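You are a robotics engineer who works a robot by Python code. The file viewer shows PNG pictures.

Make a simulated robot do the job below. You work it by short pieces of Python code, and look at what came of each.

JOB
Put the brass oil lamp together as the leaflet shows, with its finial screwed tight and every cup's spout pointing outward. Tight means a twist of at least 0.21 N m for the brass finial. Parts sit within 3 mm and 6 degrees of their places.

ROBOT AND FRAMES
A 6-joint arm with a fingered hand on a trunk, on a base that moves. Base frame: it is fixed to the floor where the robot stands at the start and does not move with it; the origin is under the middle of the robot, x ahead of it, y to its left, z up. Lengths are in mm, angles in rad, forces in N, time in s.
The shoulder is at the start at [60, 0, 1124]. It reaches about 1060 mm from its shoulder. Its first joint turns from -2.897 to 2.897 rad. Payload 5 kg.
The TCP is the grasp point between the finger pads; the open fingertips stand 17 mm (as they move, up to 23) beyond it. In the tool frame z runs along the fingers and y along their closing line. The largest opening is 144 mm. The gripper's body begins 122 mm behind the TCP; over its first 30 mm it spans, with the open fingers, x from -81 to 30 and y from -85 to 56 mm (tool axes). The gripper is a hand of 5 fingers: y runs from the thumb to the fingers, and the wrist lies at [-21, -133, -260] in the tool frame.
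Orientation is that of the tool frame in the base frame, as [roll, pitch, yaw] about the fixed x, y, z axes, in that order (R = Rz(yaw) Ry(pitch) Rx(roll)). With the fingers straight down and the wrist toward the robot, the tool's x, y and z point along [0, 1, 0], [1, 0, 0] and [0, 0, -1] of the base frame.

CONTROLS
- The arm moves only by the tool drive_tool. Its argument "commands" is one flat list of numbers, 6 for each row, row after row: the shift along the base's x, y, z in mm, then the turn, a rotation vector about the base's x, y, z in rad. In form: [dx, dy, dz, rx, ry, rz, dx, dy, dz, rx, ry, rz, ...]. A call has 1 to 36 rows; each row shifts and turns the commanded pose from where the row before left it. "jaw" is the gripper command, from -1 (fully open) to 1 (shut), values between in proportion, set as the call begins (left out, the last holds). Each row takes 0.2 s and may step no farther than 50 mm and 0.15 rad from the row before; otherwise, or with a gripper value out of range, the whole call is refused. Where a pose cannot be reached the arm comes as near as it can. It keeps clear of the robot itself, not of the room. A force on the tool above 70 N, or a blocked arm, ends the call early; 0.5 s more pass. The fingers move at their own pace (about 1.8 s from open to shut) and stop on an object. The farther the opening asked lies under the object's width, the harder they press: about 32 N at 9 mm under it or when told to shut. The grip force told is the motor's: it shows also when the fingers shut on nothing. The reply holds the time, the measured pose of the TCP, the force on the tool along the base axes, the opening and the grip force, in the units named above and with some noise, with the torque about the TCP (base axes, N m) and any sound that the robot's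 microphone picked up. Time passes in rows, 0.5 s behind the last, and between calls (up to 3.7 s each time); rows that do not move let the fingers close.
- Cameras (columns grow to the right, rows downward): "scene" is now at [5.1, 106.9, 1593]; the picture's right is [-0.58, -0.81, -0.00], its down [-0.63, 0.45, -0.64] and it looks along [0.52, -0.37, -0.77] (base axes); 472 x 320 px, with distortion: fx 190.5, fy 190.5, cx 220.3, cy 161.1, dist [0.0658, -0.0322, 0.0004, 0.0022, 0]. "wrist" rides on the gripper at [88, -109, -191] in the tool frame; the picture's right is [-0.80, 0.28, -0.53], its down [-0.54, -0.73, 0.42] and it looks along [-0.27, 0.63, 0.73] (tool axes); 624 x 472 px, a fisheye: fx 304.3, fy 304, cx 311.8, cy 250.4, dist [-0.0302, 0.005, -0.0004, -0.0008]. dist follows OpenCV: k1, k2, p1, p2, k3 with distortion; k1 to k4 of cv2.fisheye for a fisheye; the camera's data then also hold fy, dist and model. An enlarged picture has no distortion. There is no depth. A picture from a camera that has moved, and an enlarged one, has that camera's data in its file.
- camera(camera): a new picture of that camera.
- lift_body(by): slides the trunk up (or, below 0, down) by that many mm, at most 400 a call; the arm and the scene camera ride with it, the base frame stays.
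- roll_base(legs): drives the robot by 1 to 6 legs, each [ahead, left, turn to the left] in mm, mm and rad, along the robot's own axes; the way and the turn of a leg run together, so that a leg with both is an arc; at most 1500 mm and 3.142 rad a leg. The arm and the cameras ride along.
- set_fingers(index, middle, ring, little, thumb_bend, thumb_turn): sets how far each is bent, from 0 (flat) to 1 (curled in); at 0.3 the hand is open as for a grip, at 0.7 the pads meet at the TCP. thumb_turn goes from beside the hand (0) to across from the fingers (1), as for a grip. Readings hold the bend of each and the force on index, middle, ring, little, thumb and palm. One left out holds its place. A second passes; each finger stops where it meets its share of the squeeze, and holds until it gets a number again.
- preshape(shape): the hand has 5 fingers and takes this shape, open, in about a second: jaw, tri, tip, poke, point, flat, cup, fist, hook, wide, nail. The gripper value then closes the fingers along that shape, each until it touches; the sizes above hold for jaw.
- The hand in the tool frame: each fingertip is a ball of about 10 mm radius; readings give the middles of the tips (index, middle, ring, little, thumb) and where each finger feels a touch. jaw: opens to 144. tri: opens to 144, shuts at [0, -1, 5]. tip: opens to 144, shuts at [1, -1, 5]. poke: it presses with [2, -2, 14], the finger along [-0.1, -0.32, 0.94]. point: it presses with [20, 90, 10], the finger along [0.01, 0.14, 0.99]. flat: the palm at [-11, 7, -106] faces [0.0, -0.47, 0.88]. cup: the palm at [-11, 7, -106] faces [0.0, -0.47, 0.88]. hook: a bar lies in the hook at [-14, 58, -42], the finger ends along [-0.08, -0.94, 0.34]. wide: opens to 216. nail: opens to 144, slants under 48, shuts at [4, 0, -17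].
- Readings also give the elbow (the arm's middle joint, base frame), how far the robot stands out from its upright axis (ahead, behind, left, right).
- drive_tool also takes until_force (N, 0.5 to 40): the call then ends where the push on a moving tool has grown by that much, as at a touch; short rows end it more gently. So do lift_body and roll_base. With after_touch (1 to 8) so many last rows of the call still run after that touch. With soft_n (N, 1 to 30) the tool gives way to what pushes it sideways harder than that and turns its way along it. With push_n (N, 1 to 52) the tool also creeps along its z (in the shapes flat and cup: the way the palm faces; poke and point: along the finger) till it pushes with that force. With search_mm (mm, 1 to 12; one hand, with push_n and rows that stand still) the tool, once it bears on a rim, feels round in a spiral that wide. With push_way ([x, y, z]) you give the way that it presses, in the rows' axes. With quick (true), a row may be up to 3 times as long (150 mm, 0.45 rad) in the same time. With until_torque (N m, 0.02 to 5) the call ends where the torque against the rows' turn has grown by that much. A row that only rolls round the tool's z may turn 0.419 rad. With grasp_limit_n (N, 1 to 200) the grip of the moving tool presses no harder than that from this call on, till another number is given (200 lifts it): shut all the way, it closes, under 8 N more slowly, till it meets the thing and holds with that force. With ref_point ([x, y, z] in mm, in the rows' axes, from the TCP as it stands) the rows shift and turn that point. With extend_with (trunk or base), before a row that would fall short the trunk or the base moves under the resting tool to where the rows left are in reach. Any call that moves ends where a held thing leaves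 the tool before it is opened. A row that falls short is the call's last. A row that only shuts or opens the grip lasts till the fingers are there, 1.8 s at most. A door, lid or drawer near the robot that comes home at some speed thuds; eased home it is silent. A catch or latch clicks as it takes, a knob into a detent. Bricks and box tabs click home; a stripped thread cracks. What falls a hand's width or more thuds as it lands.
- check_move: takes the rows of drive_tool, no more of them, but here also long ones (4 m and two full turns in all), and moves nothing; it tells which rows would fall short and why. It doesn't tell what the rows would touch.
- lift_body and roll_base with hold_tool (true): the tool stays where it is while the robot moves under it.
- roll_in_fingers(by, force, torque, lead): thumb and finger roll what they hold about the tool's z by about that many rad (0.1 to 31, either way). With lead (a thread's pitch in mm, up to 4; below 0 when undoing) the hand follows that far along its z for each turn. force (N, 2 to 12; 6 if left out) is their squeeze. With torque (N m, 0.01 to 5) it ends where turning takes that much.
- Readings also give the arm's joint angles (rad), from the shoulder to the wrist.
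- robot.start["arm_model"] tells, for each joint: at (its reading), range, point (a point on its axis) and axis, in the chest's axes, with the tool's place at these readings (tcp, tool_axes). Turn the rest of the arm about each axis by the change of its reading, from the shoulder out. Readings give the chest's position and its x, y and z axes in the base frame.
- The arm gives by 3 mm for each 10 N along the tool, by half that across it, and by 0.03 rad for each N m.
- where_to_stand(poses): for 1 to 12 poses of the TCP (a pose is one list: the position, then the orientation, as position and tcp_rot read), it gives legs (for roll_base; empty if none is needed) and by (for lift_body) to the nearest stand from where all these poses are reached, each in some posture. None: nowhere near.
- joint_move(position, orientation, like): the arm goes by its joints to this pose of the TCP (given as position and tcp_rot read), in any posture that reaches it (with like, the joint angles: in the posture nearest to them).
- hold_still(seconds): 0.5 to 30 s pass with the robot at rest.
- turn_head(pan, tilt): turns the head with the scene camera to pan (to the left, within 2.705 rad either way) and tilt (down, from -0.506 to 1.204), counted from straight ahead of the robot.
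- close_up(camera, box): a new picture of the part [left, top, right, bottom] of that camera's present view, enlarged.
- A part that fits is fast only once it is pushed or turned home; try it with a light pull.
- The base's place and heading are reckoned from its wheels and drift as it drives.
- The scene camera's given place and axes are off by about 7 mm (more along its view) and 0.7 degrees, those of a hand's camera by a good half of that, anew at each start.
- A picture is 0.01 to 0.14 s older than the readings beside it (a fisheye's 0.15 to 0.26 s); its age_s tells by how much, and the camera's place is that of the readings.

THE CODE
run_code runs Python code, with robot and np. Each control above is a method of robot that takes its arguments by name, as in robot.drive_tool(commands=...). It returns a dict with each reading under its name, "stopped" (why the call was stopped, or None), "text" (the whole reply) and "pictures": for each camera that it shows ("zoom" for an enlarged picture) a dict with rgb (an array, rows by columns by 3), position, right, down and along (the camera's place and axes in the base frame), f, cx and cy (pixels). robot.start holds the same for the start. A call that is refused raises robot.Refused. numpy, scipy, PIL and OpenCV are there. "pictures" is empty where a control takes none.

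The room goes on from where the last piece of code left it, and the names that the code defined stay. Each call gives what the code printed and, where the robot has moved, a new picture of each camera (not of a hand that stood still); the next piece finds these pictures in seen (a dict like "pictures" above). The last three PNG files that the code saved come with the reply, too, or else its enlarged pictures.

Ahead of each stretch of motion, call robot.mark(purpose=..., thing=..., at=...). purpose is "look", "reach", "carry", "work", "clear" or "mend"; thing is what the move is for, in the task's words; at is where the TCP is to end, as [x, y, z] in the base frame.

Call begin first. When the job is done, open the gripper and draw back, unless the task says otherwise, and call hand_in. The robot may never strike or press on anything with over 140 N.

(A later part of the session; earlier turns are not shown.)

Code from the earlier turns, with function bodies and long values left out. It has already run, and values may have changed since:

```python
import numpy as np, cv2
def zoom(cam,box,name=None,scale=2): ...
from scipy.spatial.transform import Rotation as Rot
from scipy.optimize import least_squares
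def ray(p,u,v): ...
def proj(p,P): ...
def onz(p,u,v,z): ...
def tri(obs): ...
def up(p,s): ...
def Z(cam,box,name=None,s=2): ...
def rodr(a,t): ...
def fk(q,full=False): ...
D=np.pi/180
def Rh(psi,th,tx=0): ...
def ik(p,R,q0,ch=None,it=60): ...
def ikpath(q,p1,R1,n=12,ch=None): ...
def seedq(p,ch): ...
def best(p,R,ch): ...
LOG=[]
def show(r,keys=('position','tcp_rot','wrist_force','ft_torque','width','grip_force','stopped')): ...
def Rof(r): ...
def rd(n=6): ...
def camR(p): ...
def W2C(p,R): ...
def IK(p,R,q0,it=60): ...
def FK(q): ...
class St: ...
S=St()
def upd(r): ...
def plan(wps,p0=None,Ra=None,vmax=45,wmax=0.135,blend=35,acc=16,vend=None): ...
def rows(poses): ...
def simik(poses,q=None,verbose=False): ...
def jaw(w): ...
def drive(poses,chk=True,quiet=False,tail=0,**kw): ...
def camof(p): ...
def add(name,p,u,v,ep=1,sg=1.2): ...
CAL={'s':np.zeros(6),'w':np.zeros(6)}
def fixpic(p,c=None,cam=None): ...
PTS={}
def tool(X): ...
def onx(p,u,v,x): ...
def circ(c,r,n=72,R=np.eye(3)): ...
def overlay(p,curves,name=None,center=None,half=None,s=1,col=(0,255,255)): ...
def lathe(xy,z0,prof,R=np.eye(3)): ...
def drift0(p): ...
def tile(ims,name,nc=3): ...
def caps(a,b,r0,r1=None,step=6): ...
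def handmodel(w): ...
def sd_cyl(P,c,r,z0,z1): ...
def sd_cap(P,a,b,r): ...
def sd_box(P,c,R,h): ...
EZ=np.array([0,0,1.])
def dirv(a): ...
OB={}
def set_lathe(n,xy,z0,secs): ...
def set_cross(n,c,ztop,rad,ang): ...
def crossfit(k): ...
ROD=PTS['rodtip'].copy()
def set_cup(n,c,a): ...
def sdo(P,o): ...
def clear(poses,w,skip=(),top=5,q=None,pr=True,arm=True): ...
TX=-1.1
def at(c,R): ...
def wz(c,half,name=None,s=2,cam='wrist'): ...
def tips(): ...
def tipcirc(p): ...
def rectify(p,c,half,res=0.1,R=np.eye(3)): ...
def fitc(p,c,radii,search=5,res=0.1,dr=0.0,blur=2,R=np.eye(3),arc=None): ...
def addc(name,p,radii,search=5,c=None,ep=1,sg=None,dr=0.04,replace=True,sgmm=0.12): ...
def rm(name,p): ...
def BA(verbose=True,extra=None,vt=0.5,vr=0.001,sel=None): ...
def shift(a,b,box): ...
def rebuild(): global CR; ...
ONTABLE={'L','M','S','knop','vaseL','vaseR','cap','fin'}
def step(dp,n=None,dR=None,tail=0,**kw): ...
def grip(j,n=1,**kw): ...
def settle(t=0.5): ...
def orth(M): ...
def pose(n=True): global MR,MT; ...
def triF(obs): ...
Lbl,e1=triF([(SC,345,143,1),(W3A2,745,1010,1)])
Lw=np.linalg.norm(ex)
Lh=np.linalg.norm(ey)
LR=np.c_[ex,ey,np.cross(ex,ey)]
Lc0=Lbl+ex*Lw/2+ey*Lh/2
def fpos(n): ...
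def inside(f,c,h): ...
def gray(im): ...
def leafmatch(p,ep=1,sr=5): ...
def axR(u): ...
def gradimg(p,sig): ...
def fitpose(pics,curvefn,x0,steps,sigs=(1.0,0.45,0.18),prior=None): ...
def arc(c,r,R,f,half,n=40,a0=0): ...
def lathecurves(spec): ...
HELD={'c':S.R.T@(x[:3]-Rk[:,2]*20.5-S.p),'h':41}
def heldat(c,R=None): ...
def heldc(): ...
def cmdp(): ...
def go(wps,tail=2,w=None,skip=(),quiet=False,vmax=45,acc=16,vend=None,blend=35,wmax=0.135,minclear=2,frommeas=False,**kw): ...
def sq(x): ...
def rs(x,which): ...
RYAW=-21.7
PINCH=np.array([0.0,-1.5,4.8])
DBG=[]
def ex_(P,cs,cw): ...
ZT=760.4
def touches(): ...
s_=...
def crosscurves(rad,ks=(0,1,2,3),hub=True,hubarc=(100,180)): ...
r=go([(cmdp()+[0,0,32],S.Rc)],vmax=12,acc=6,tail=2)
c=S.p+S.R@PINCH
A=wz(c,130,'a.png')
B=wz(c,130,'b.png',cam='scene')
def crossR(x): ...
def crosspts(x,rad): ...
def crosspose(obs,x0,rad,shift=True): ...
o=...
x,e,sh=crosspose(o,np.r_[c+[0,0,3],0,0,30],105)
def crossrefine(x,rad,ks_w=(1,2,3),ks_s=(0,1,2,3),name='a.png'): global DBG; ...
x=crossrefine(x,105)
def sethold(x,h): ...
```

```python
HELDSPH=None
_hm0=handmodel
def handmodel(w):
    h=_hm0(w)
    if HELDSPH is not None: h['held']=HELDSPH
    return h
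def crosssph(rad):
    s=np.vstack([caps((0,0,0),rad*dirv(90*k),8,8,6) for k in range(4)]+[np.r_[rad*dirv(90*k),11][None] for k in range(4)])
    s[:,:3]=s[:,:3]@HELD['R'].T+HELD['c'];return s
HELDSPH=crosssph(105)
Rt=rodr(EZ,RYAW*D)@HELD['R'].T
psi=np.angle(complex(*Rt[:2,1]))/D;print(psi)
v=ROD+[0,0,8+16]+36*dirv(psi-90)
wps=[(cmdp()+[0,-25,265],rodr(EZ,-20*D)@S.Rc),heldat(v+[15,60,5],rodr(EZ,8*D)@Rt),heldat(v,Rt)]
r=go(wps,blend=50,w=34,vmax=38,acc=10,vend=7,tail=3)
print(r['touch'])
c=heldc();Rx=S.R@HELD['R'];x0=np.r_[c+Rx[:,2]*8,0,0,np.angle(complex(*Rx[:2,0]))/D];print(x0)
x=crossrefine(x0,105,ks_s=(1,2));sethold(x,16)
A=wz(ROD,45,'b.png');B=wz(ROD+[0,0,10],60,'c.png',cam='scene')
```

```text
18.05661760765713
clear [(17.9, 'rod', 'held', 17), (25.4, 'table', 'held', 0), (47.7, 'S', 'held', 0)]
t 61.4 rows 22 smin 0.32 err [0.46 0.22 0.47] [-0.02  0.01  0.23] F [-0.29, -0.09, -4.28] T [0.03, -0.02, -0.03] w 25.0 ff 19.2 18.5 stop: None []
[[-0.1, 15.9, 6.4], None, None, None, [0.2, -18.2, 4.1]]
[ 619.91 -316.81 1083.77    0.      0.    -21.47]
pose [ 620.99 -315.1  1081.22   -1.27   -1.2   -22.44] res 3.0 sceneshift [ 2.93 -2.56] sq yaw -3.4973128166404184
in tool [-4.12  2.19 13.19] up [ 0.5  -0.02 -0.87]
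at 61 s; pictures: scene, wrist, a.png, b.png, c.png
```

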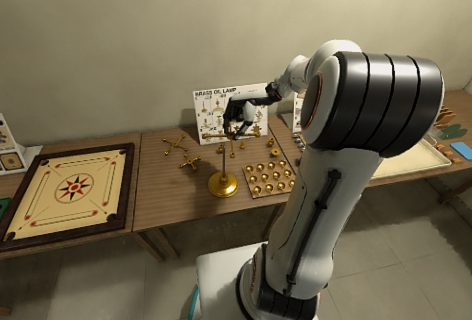

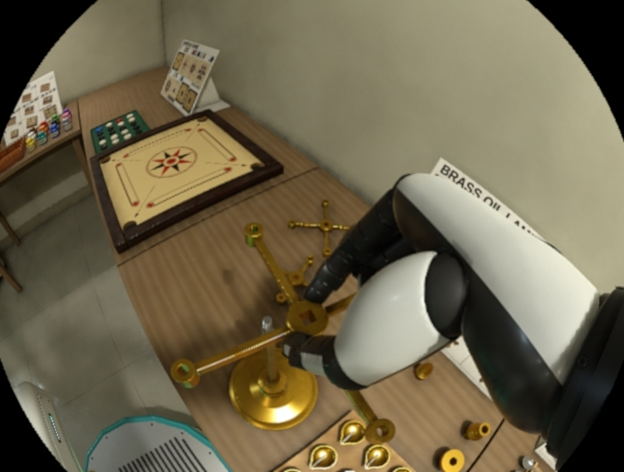

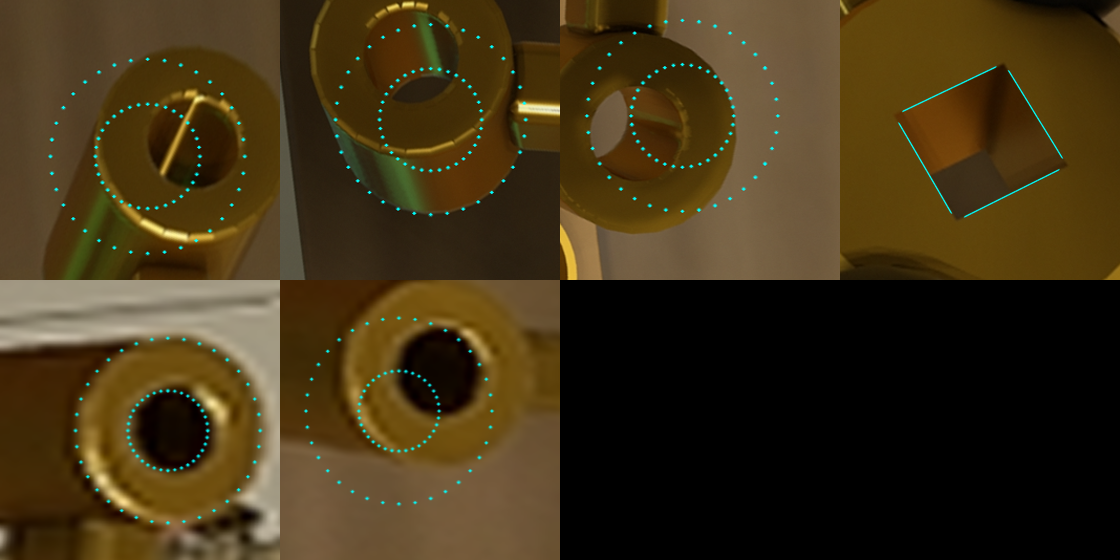

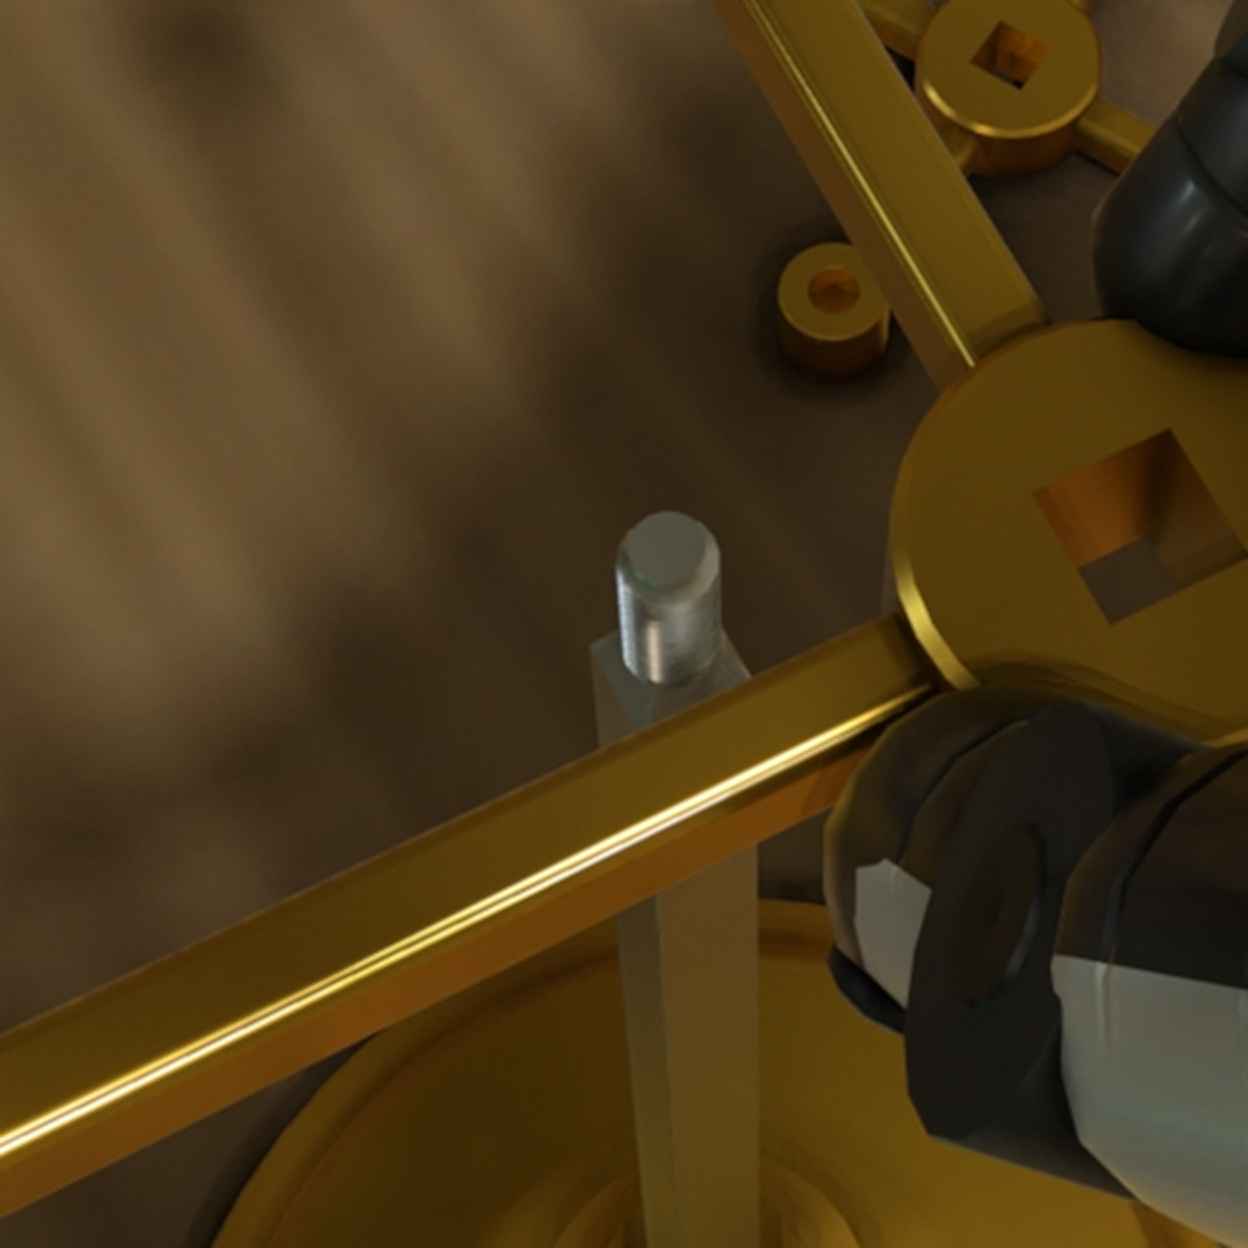

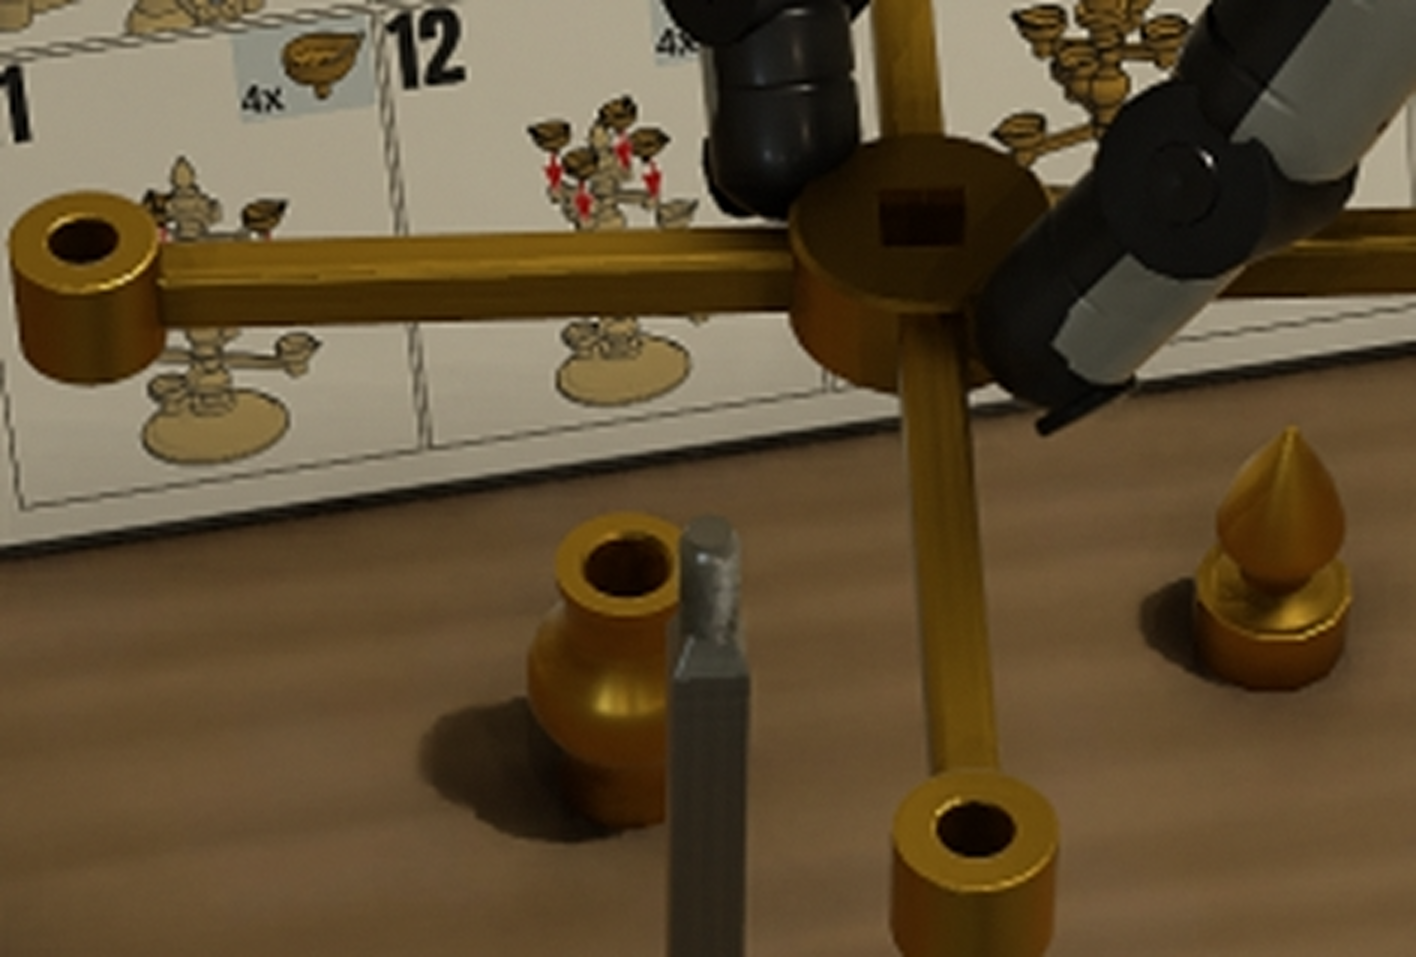

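```python
x0b=x0.copy();x0b[5]-=3.5
x=crossrefine(x0b,105,ks_s=(1,2,3));x=crossrefine(x,105,ks_s=(1,2,3));sethold(x,16)
print(S.last['fingertips'][0],S.last['fingertips'][4])
fA,fB=fixpic(A),fixpic(B)
tipX,e=tri([(fA,667,549),(fB,709,537)]);print('rod tip',tipX,e)
hubX,e=tri([(fA,1141,526),(fB,921,216)]);print('hub',hubX,e)
print(onz(fA,667,549,ROD[2]),onz(fB,709,537,ROD[2]),ROD,cmdp()-S.p)
```

```text
pose [ 619.81 -315.87 1084.1    -0.01    1.99  -24.72] res 1.6 sceneshift [1.58 0.5 ] sq yaw 0.0011127588869566524
pose [ 619.66 -315.91 1084.51    0.07    2.    -24.67] res 1.4 sceneshift [1.42 0.86] sq yaw -0.021122257010665946
in tool [-2.59  0.31 10.29] up [ 0.46  0.03 -0.89]
[-0.2, 21.4, 6.5] [3.1, -26.1, 4.0]
rod tip [ 609.09 -282.1  1052.23] [1.0, 1.0]
hub [ 618.89 -316.61 1084.5 ] [0.64, 0.64]
[ 610.31 -281.16 1051.3 ] [ 608.78 -282.83 1051.3 ] [ 608.3 -282.8 1051.3] [-0.4  -0.19 -0.41]
at 61 s; pictures: a.png
```

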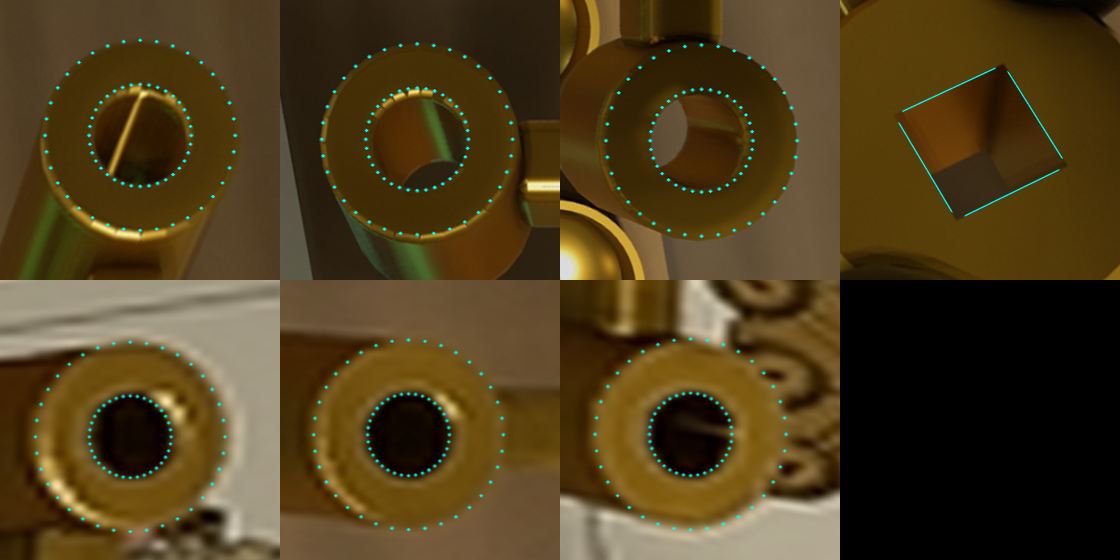

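```python
def rel(dp,dR=np.eye(3),piv=None):
    """pose that shifts the pivot (default: held centre) by dp and turns by dR, from the present command"""
    piv=HELD['c'] if piv is None else piv
    R=dR@S.Rc;return (cmdp()+S.Rc@piv+np.array(dp,float)-R@piv,R)
dR=rodr(EZ,-22.3*D)@crossR(x).T
d=np.array([-9.6,34.6,0])+ (crossR(x)[:,2]*8*[1,1,0])
r=go([rel(d+[0,0,-8],dR),rel(d+[0,0,-28],dR)],vmax=5,acc=5,blend=5,until_force=4,tail=2)
print(heldc()-ROD,r['fingertips'][4])
A=wz(heldc(),30);B=wz(heldc(),35,cam='scene')
tile([overlay(p,[[ROD]],center=heldc(),half=30,s=700) for p in(A,B)],'a.png',2)
```

```text
t 64.3 rows 14 smin 0.42 err [-0.53  0.99 -0.98] [-0.13  0.02 -0.25] F [0.05, -0.22, -4.36] T [-0.03, 0.0, -0.01] w 24.7 ff 18.6 18.1 stop: None []
[ 0.84  2.28 -4.17] [1.1, -26.1, 3.3]
at 64 s; pictures: scene, wrist, a.png
```

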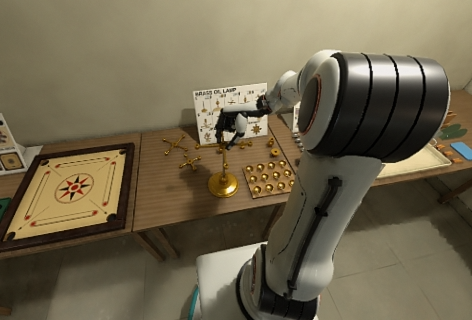

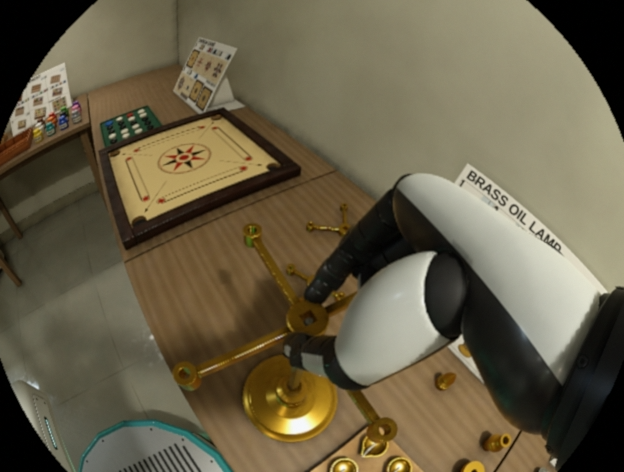

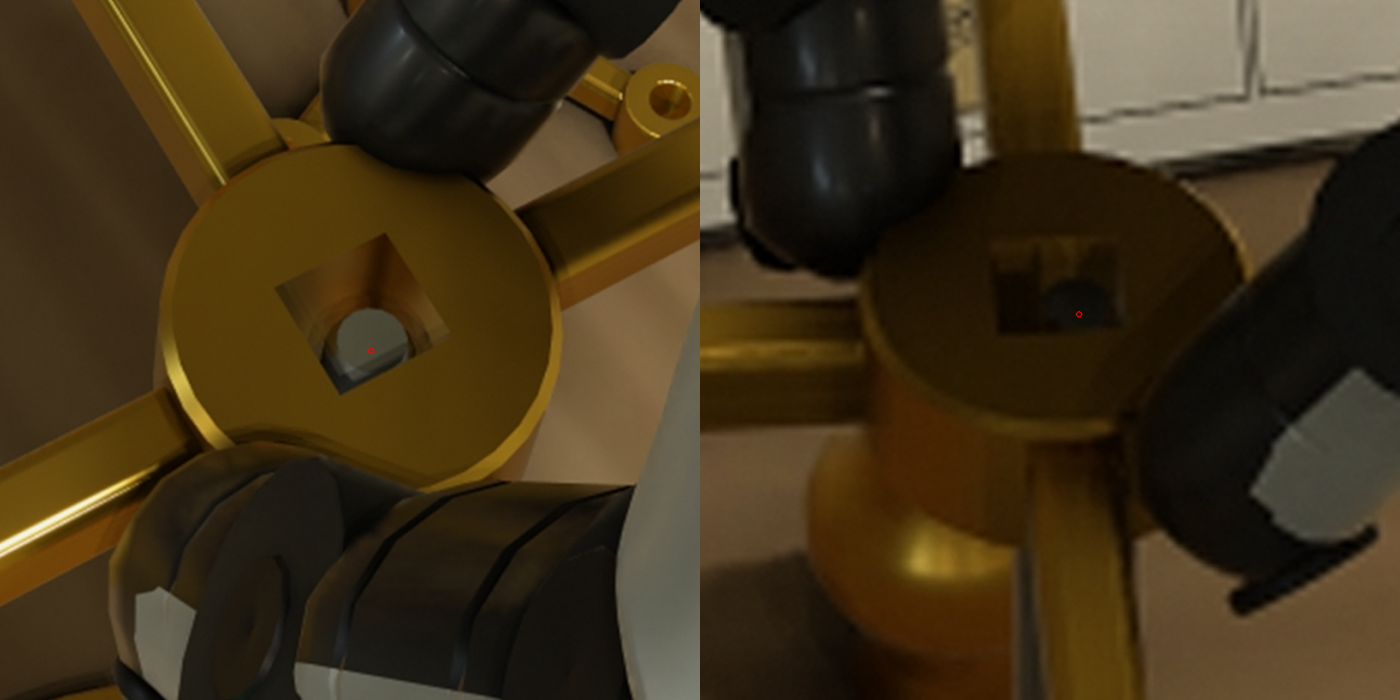

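```python
r=go([rel([-0.4,-1.4,-3]),rel([-0.4,-1.4,-40])],vmax=4,acc=4,blend=2,until_force=6,tail=2)
print(heldc()-ROD,r['fingertips'][4],r['touch'])
c=heldc();Rx=S.R@HELD['R'];x0=np.r_[c+Rx[:,2]*8,0,0,-22]
x=crossrefine(x0,105,ks_s=(1,2,3))
A=wz(heldc(),30);B=wz(heldc(),35,cam='scene')
tile([overlay(p,[[ROD]],center=heldc(),half=30,s=700) for p in(A,B)],'b.png',2)
```

```text
t 67.2 rows 13 smin 0.43 err [ 0.62 -0.25 -0.56] [-0.08  0.08 -0.29] F [0.67, 2.24, -4.23] T [-0.01, -0.03, -0.01] w 24.7 ff 19.7 17.8 stop: None []
[  1.53  -0.24 -43.87] [1.1, -26.1, 3.3] [[1.0, 15.9, 6.0], None, None, None, [-0.5, -17.1, 4.1]]
pose [ 609.96 -282.78 1015.66   -0.03   -0.35  -21.26] res 3.8 sceneshift [0.6  0.48] sq yaw 0.03123262633836034
at 67 s; pictures: scene, wrist, a.png, b.png
```

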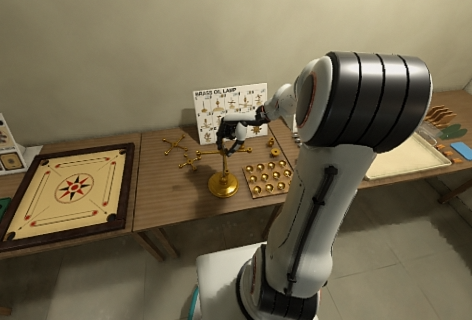

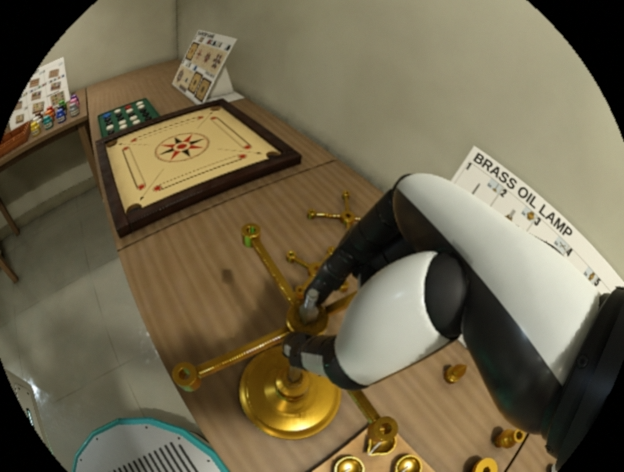

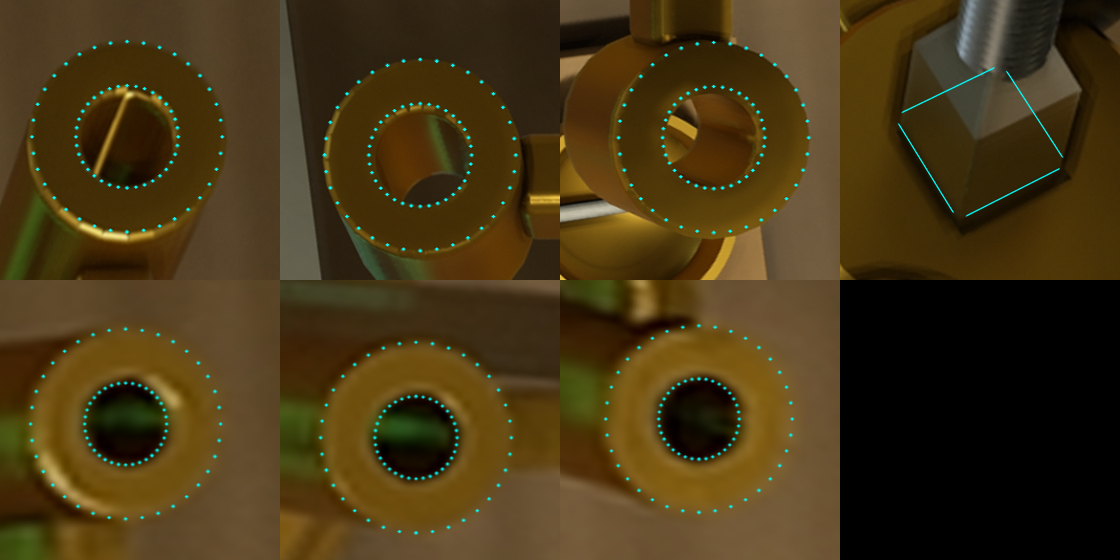

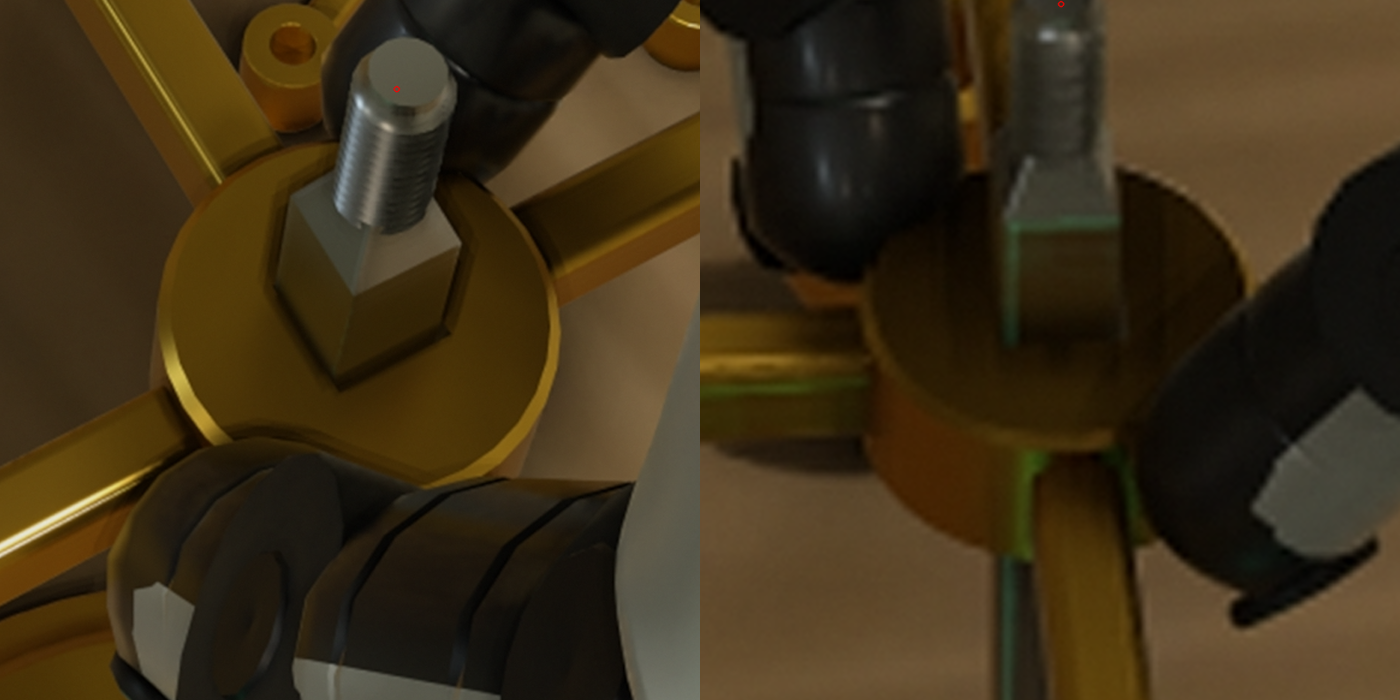

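```python
z0=heldc()[2]
r=go([rel([0.2,0.7,-15]),rel([0.2,0.7,858-z0])],vmax=20,acc=8,tail=0,w=34,skip=('rod','s_knop'));print(heldc())
r=go([rel([0,0,-16])],vmax=2.5,acc=2.5,until_force=4.5,tail=0);print(heldc())
r=settle();pose();print(heldc(),r.get('mean force',r['wrist_force']))
B=wz(heldc(),60,'a.png',cam='scene')
```

```text
clear [(46.0, 'foot', 'held', 10), (57.1, 'cup10', 'held', 10), (65.6, 'cup20', 'held', 10)]
t 69.7 rows 10 smin 0.38 err [ 0.81  0.47 -0.11] [-0.07 -0.07 -0.07] F [-0.9, -0.2, -4.6] T [0.0, 0.01, 0.01] w 24.8 ff 18.3 18.5 stop: None []
[ 610.35 -281.63  858.45]
t 71.3 rows 7 smin 0.38 err [ 0.33 -0.2   7.15] [-0.06 -0.1   0.06] F [0.1, -0.7, -2.1] T [0.0, 0.0, -0.01] w 23.8 ff 19.2 18.8 stop: stopped in row 6: the force on the tool changed by as much as was asked; the commanded pose now lies on the row's line, as far along as the tool got []
[ 610.04 -282.24  849.76]
[ 609.9  -282.15  849.78] [-0.2, -0.3, -2.93]
at 72 s; pictures: scene, wrist, a.png
```

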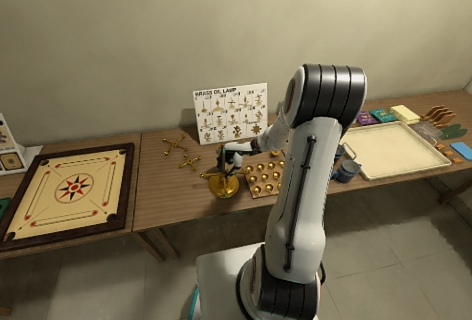

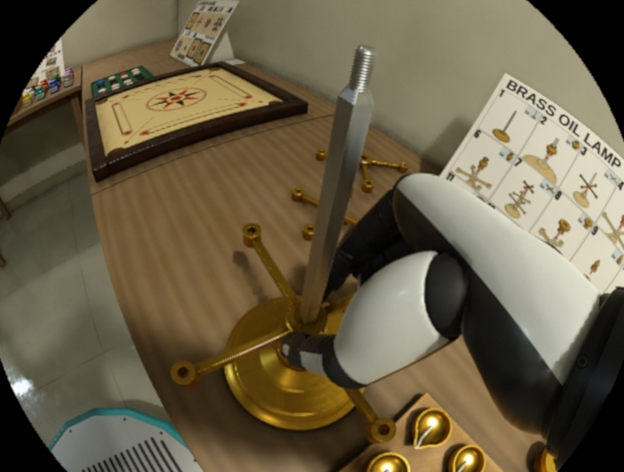

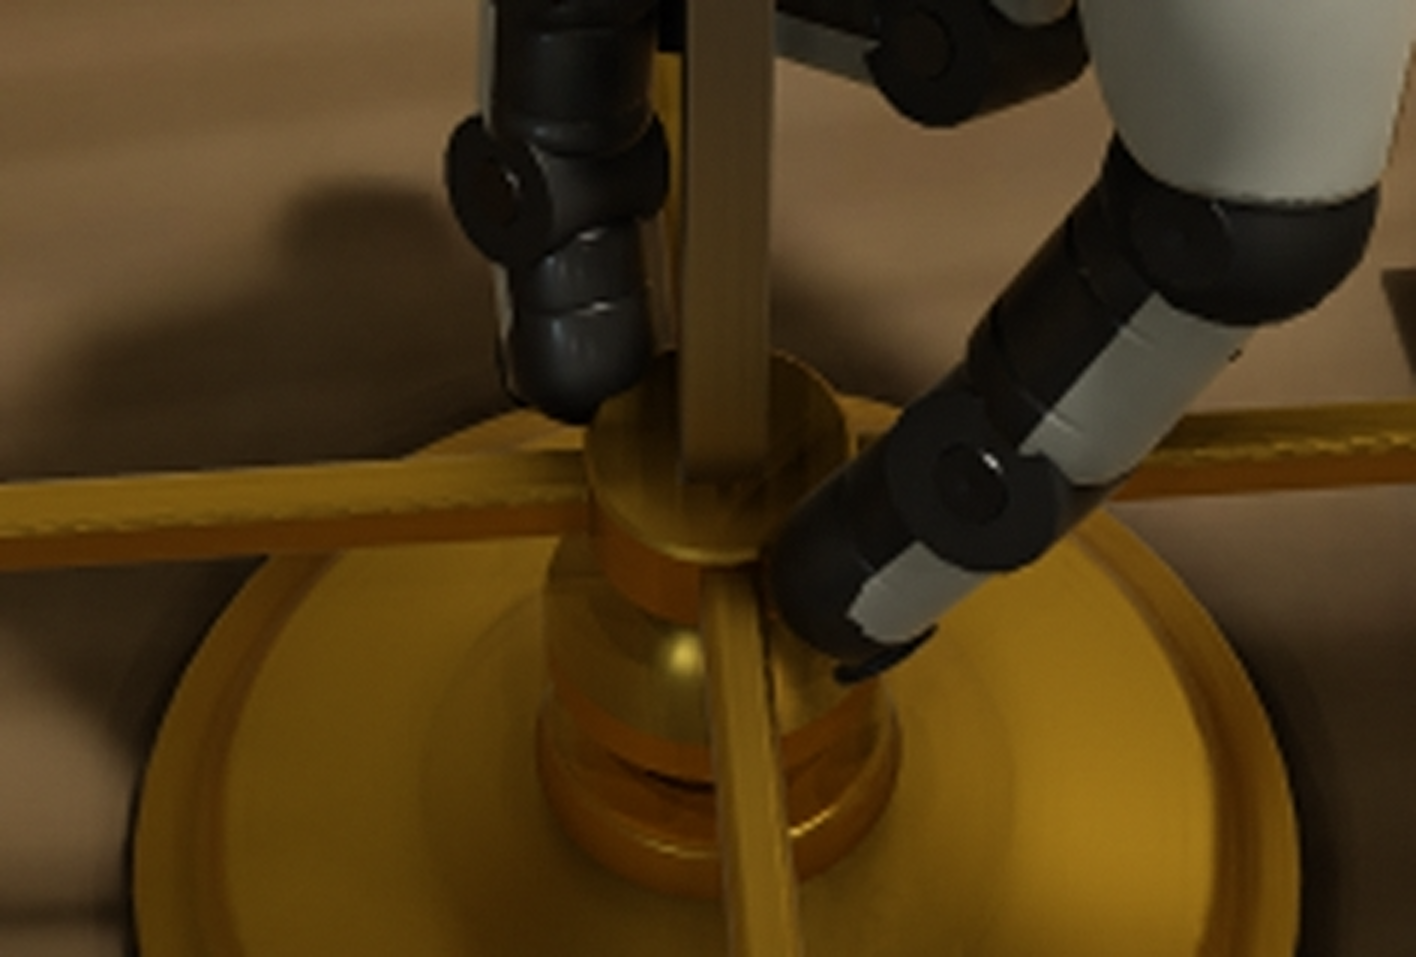

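```python
c=heldc();x=crossrefine(np.r_[c+[0,0,8],0,0,-21.5],105,ks_s=(1,2,3));XL=x.copy()
HELDSPH=None
ROD[:2]=[609.0,-282.5];PTS['rodtip'][:2]=ROD[:2];rebuild()
set_cross('s_L',ROD,858,105,-21.5)
print(leafmatch(Z('wrist',[440,90,624,280])));sd=BA(verbose=False,vt=.7,vr=.001,extra=ex_);PTS['rodtip'][:]=ROD;print(PTS['vaseL'],CAL['w'][:3])
bl=Lbl;OB['leaflet']=[('box',Lc0-LR[:,2]*2,LR,np.array([Lw/2+2,Lh/2+4,3]))]
gV=np.r_[PTS['vaseL'][:2],790.5]
for psi in(-15,0,18,30):
    R=Rh(psi,28,TX)
    wps=[(S.p+[0,0,70]+6*dirv(-70),S.R),(S.p+[0,0,90]+60*dirv(-70),S.R),at(gV+[0,0,95],R),at(gV,R)]
    ps=plan(wps,blend=50);print(psi);simik(ps,verbose=True);clear(ps,54)
```

```text
pose [ 609.96 -281.63  857.38   -0.16   -0.27  -21.75] res 1.2 sceneshift [ 0.99 -0.13] sq yaw -0.72552676647167
['f1', 'f2', 'f6', 'f7', 'f8', 'f9', 'fBr', 'f3']
[ 811.88 -369.88  817.97] [-1.68 -4.06 -0.04]
-15
rows 12 err 0.000 smin 0.202 q5 range 0.63 1.25 maxdq 0.13 qend [ 0.27  0.89  0.    1.61  1.38  0.63 -1.6 ]
clear [(7.2, 'vaseL', 'ttip', 12), (10.0, 's_L', 'ttip', 0), (14.9, 'rod', 'curled', 0), (16.8, 's_knop', 'ttip', 0), (20.2, 'table', 'ttip', 12)]
0
rows 12 err 0.000 smin 0.265 q5 range 0.87 1.25 maxdq 0.11 qend [ 0.3   0.99  0.    1.4   0.99  0.87 -1.56]
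clear [(7.2, 'vaseL', 'ttip', 12), (10.0, 's_L', 'ttip', 0), (14.9, 'rod', 'curled', 0), (16.8, 's_knop', 'ttip', 0), (20.2, 'table', 'ttip', 12)]
18
rows 12 err 0.000 smin 0.261 q5 range 1.08 1.27 maxdq 0.16 qend [ 0.3   1.15  0.    1.08  0.64  1.21 -1.62]
clear [(7.1, 'vaseL', 'ttip', 12), (10.0, 's_L', 'ttip', 0), (14.9, 'rod', 'curled', 0), (16.8, 's_knop', 'ttip', 0), (20.1, 'leaflet', 'curled', 12)]
30
rows 12 err 0.000 smin 0.191 q5 range 1.08 1.52 maxdq 0.24 qend [ 0.29  1.3   0.    0.79  0.43  1.48 -1.7 ]
clear [(7.1, 'vaseL', 'ttip', 12), (10.0, 's_L', 'ttip', 0), (10.8, 'leaflet', 'curled', 12), (14.9, 'rod', 'curled', 0), (16.8, 's_knop', 'ttip', 0)]
at 72 s; pictures: a.png
```

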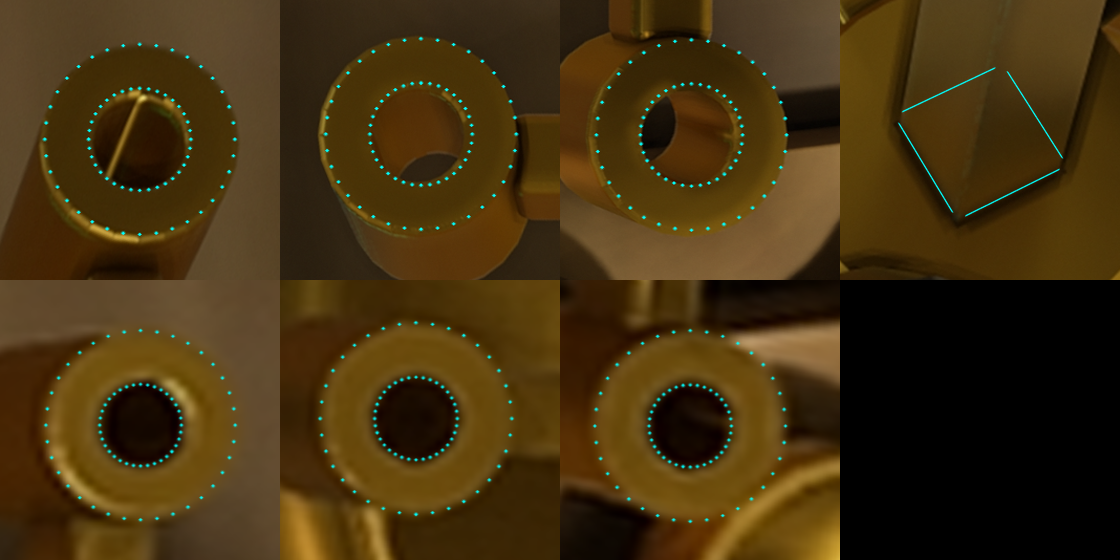

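```python
robot.mark(purpose='clear',thing='large cross arm (step 3)',at=(S.p+[0,0,40]).tolist())
r=robot.drive_tool(commands=[0.]*6,jaw=jaw(52));upd(r);show(r)
robot.mark(purpose='reach',thing='vase spacer (step 4)',at=gV.tolist())
RV=Rh(10,28,TX);p0=cmdp()
wps=[(p0+[0,0,45]+4*dirv(-70),S.Rc),(p0+[0,0,60]+70*dirv(-70),S.Rc),at(gV+[0,0,95],RV),at(gV+[0,0,25],RV)]
r=go(wps,blend=45,w=52,vmax=40,acc=12,vend=8,tail=3)
top=PTS['vaseL'];A=wz(top,35);B=wz(top,45,cam='scene')
XA,d1,k1=fitc(A,top,[13,8.45],4,dr=.03);XB,d2,k2=fitc(B,top,[13,7.9],4);print(top,XA,k1,XB,tri([(fixpic(A),*proj(fixpic(A),XA)[0]),(fixpic(B),*proj(fixpic(B),XB)[0])]))
VA=[(0,13),(28.5,19),(57.5,13),(57.5,8.45)]
tile([overlay(p,lathe(XA,ZT,VA)+tipcirc(p),center=top-[0,0,15],half=45,s=700) for p in(A,B)],'a.png',2)
```

```text
{'position': [609.6, -285.7, 860.4], 'tcp_rot': [3.108, -0.479, 1.94], 'wrist_force': [-0.2, 0.0, 0.1], 'ft_torque': [-0.01, 0.01, -0.02], 'width': 55.0, 'grip_force': 0.1, 'stopped': None}
clear [(8.9, 's_L', 'ttip', 0), (12.2, 'vaseL', 'ttip', 13), (15.0, 'rod', 'curled', 0)]
t 76.8 rows 16 smin 0.28 err [-1.75 -0.44 -0.54] [0.04 0.07 0.04] F [-0.05, 0.08, -0.38] T [0.04, -0.03, 0.0] w 54.8 ff 0.0 0.0 stop: None []
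[ 811.88 -369.88  817.97] [ 811.9  -369.69  817.97] 1.001875 [ 810.78 -369.86  817.97] (array([ 811.64, -369.88,  817.59]), [0.46, 0.46])
at 77 s; pictures: scene, wrist, a.png
```

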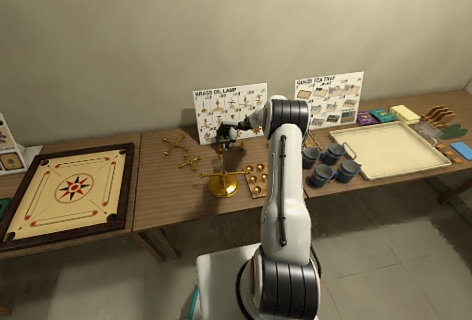

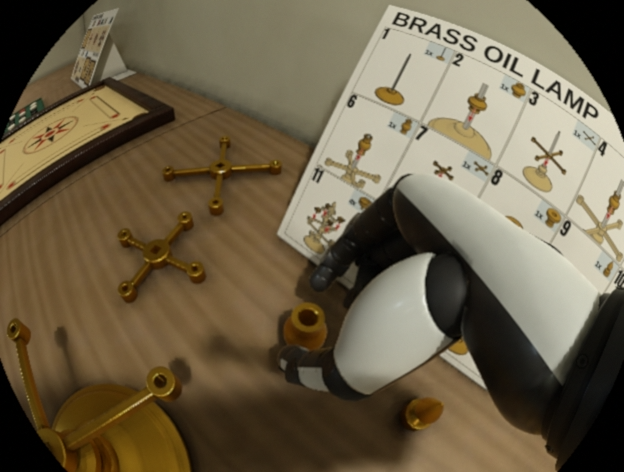

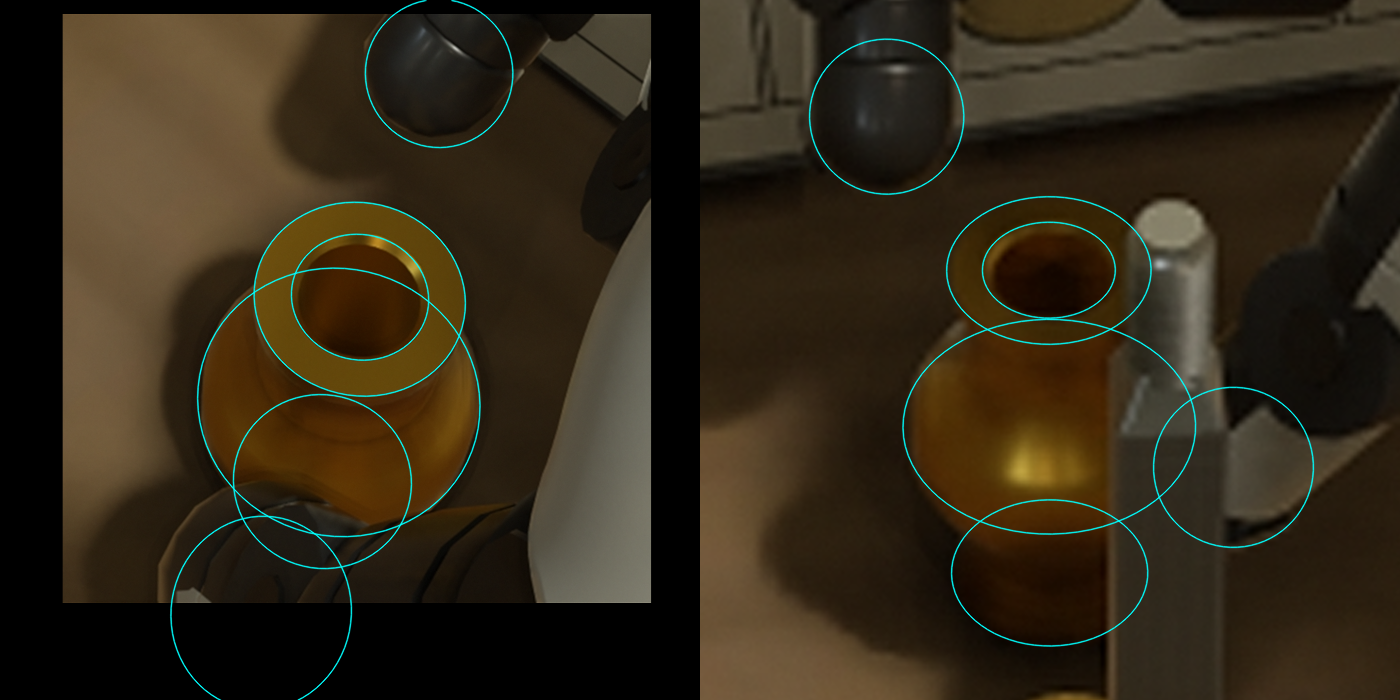

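```python
DBG=[]
W6=Z('wrist',[105,130,290,310])
for n in['S1','S2','S3','S4','M1','M2','M3','M4']: addc(n,W6,[9.4,4.0],3,sgmm=.2)
addc('vaseL',A,[13,8.45],3);leafmatch(Z('wrist',[320,40,520,200]))
tile(DBG,'b.png',5)
def pinch(): return S.p+S.R@PINCH
d=np.r_[XA[:2],790.3]-pinch();print(d)
r=go([rel(d,piv=PINCH)],vmax=12,acc=8,vend=5,tail=0)
r=grip(1.0,1,grasp_limit_n=12);pose();print(r['touch'],touches())
assert r['finger forces'][0]>8 and r['finger forces'][4]>8
A=wz(top,30);XA2,d1,k1=fitc(A,top,[13,8.45],4,dr=.03);print(XA2,k1)
HELD={'c':S.R.T@(XA2-[0,0,28.75]-S.p),'R':S.R.T.copy(),'h':57.5};print(HELD['c'])
ONTABLE.discard('vaseL');OB.pop('vaseL')
def lathesph(h,r): 
    s=caps((0,0,-h/2+8),(0,0,h/2-8),13,13);s=np.vstack([s,[0,0,0,r]]);s[:,:3]=s[:,:3]@HELD['R'].T+HELD['c'];return s
HELDSPH=lathesph(57.5,19)
robot.mark(purpose='carry',thing='vase spacer (step 4)',at=[ROD[0],ROD[1],890])
Rt=rodr(EZ,12*D)@S.Rc;v=ROD+[0,0,28.75+14]
wps=[(cmdp()+[0,0,70],S.Rc),heldat(v+[70,-40,12],Rt),heldat(v,Rt)]
r=go(wps,blend=60,w=36,vmax=42,acc=12,vend=7,tail=3)
VSPEC=[(0,13,180,0,'ws'),(0,8.45,180,0,'w'),(57.5,13,75,0,'s')]
def vasefn(x,f):
    out=lathecurves(VSPEC)(x,f);R=Rot.from_rotvec([x[3]*D,x[4]*D,0]).as_matrix();c=x[:3]-R[:,2]*28.75
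    return out+[arc(c,18.6,R,f,14,8,90),arc(c,18.6,R,f,14,8,-90)]
c=heldc();A=wz(c,40);B=wz(c-[0,0,10],55,cam='scene')
x,s_=fitpose([A,B],vasefn,np.r_[c+[0,0,28.75],0,0],[1,1,1,3,3]);print(x,s_,c+[0,0,28.75])
tile([overlay(p,vasefn(x,fixpic(p))+[[ROD]],center=c-[0,0,8],half=48,s=700) for p in(A,B)],'a.png',2)
```

```text
[  1.77   0.62 -24.66]
t 77.9 rows 4 smin 0.28 err [-0.9   0.31  0.82] [0.12 0.14 0.1 ] F [0.8, -0.1, -0.8] T [-0.03, -0.01, 0.0] w 54.8 ff 0.0 0.0 stop: None []
{'position': [814.2, -371.2, 795.1], 'tcp_rot': [3.124, -0.492, 1.744], 'wrist_force': [0.7, -0.9, 0.7], 'ft_torque': [0.0, 0.04, 0.04], 'width': 26.6, 'grip_force': 12.2, 'stopped': None}
  tips [0.7, 20.3, 5.8] [-0.1, -28.6, 3.8] ff [11.3, 0.0, 0.1, 0.1, 11.6, 0.1]
[[0.7, 13.4, 4.5], None, None, None, [-0.2, -21.8, 5.2]] [array([ 825.9, -365.3,  792. ]), array([ 791.3, -371.6,  790.4])]
[ 810.65 -368.53  817.97] 1.005625
[-1.04 -2.23  6.42]
clear [(-5.2, 'table', 'held', 0), (9.0, 'rod', 'held', 15), (27.4, 'leaflet', 'curled', 0)]
Traceback (most recent call last):
  File "code61", line 21, in <module>
    r=go(wps,blend=60,w=36,vmax=42,acc=12,vend=7,tail=3)
  File "code39", line 9, in go
    c=clear(ps,w,skip,top=3);assert c[0][0]>minclear,'too close'
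                                    ^^^^^^^^^^^^^^^^
AssertionError: too close
at 80 s; pictures: scene, wrist, b.png
```

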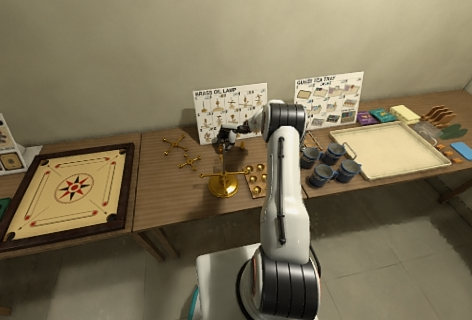

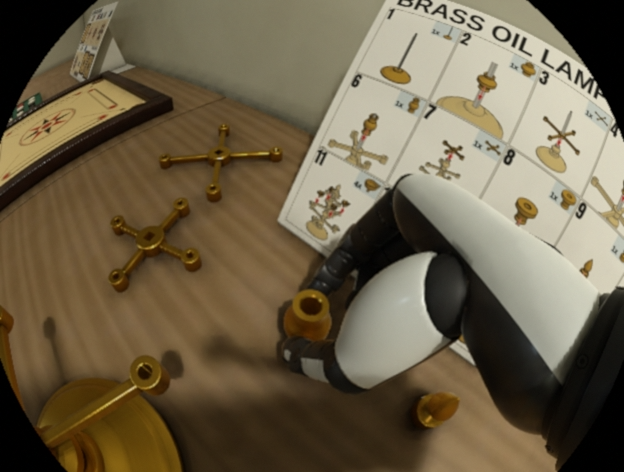

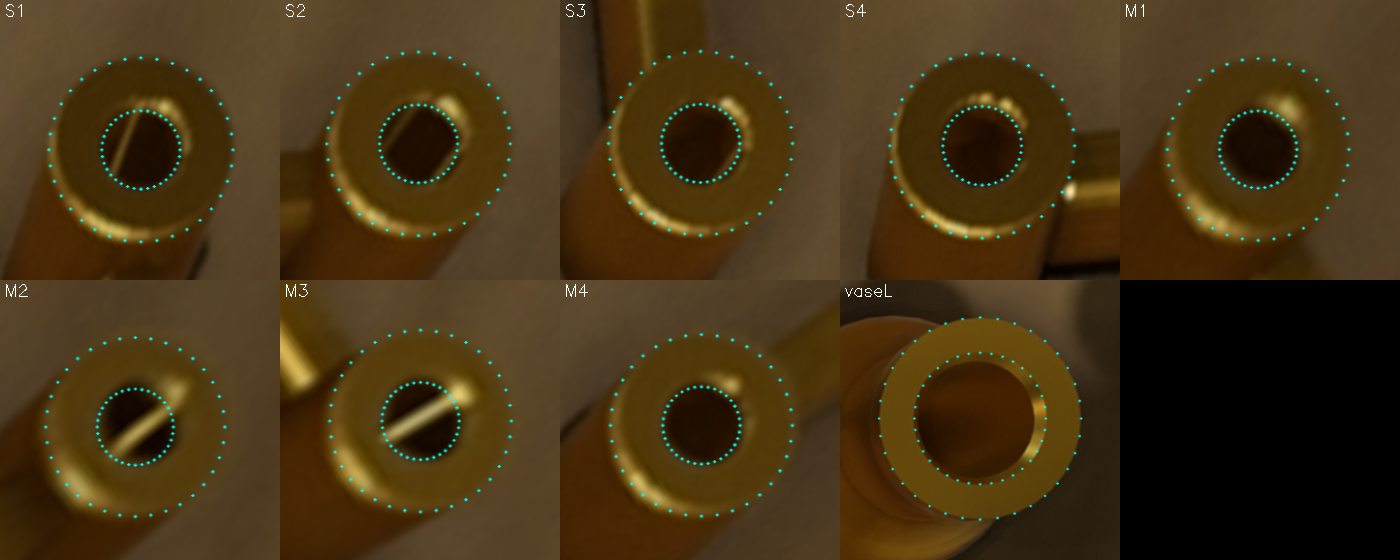

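```python
r=go(wps,blend=60,w=36,vmax=42,acc=12,vend=7,tail=3,skip=('table',))
VSPEC=[(0,13,180,0,'ws'),(0,8.45,180,0,'w'),(57.5,13,75,0,'s')]
def vasefn(x,f):
    out=lathecurves(VSPEC)(x,f);R=Rot.from_rotvec([x[3]*D,x[4]*D,0]).as_matrix();c=x[:3]-R[:,2]*28.75
    return out+[arc(c,18.6,R,f,14,8,90),arc(c,18.6,R,f,14,8,-90)]
c=heldc();A=wz(c,40);B=wz(c-[0,0,10],55,cam='scene')
x,s_=fitpose([A,B],vasefn,np.r_[c+[0,0,28.75],0,0],[1,1,1,3,3]);print(x,s_,c+[0,0,28.75],r['touch'])
tile([overlay(p,vasefn(x,fixpic(p))+[[ROD]],center=c-[0,0,8],half=48,s=700) for p in(A,B)],'a.png',2)
```

```text
clear [(9.0, 'rod', 'held', 15), (27.4, 'leaflet', 'curled', 0), (38.2, 'fin', 'curled', 0)]
t 84.0 rows 18 smin 0.28 err [ 2.   -0.15  0.97] [ 0.22 -0.2  -0.18] F [-0.19, 0.13, -2.49] T [0.01, 0.01, 0.01] w 27.1 ff 11.2 11.1 stop: None []
[ 611.64 -282.97 1123.1    -0.14    0.01] 267.0203852694351 [ 611.02 -282.62 1123.66] [[-1.2, 13.2, 5.4], None, None, None, [-0.1, -21.1, 3.7]]
at 84 s; pictures: scene, wrist, a.png
```

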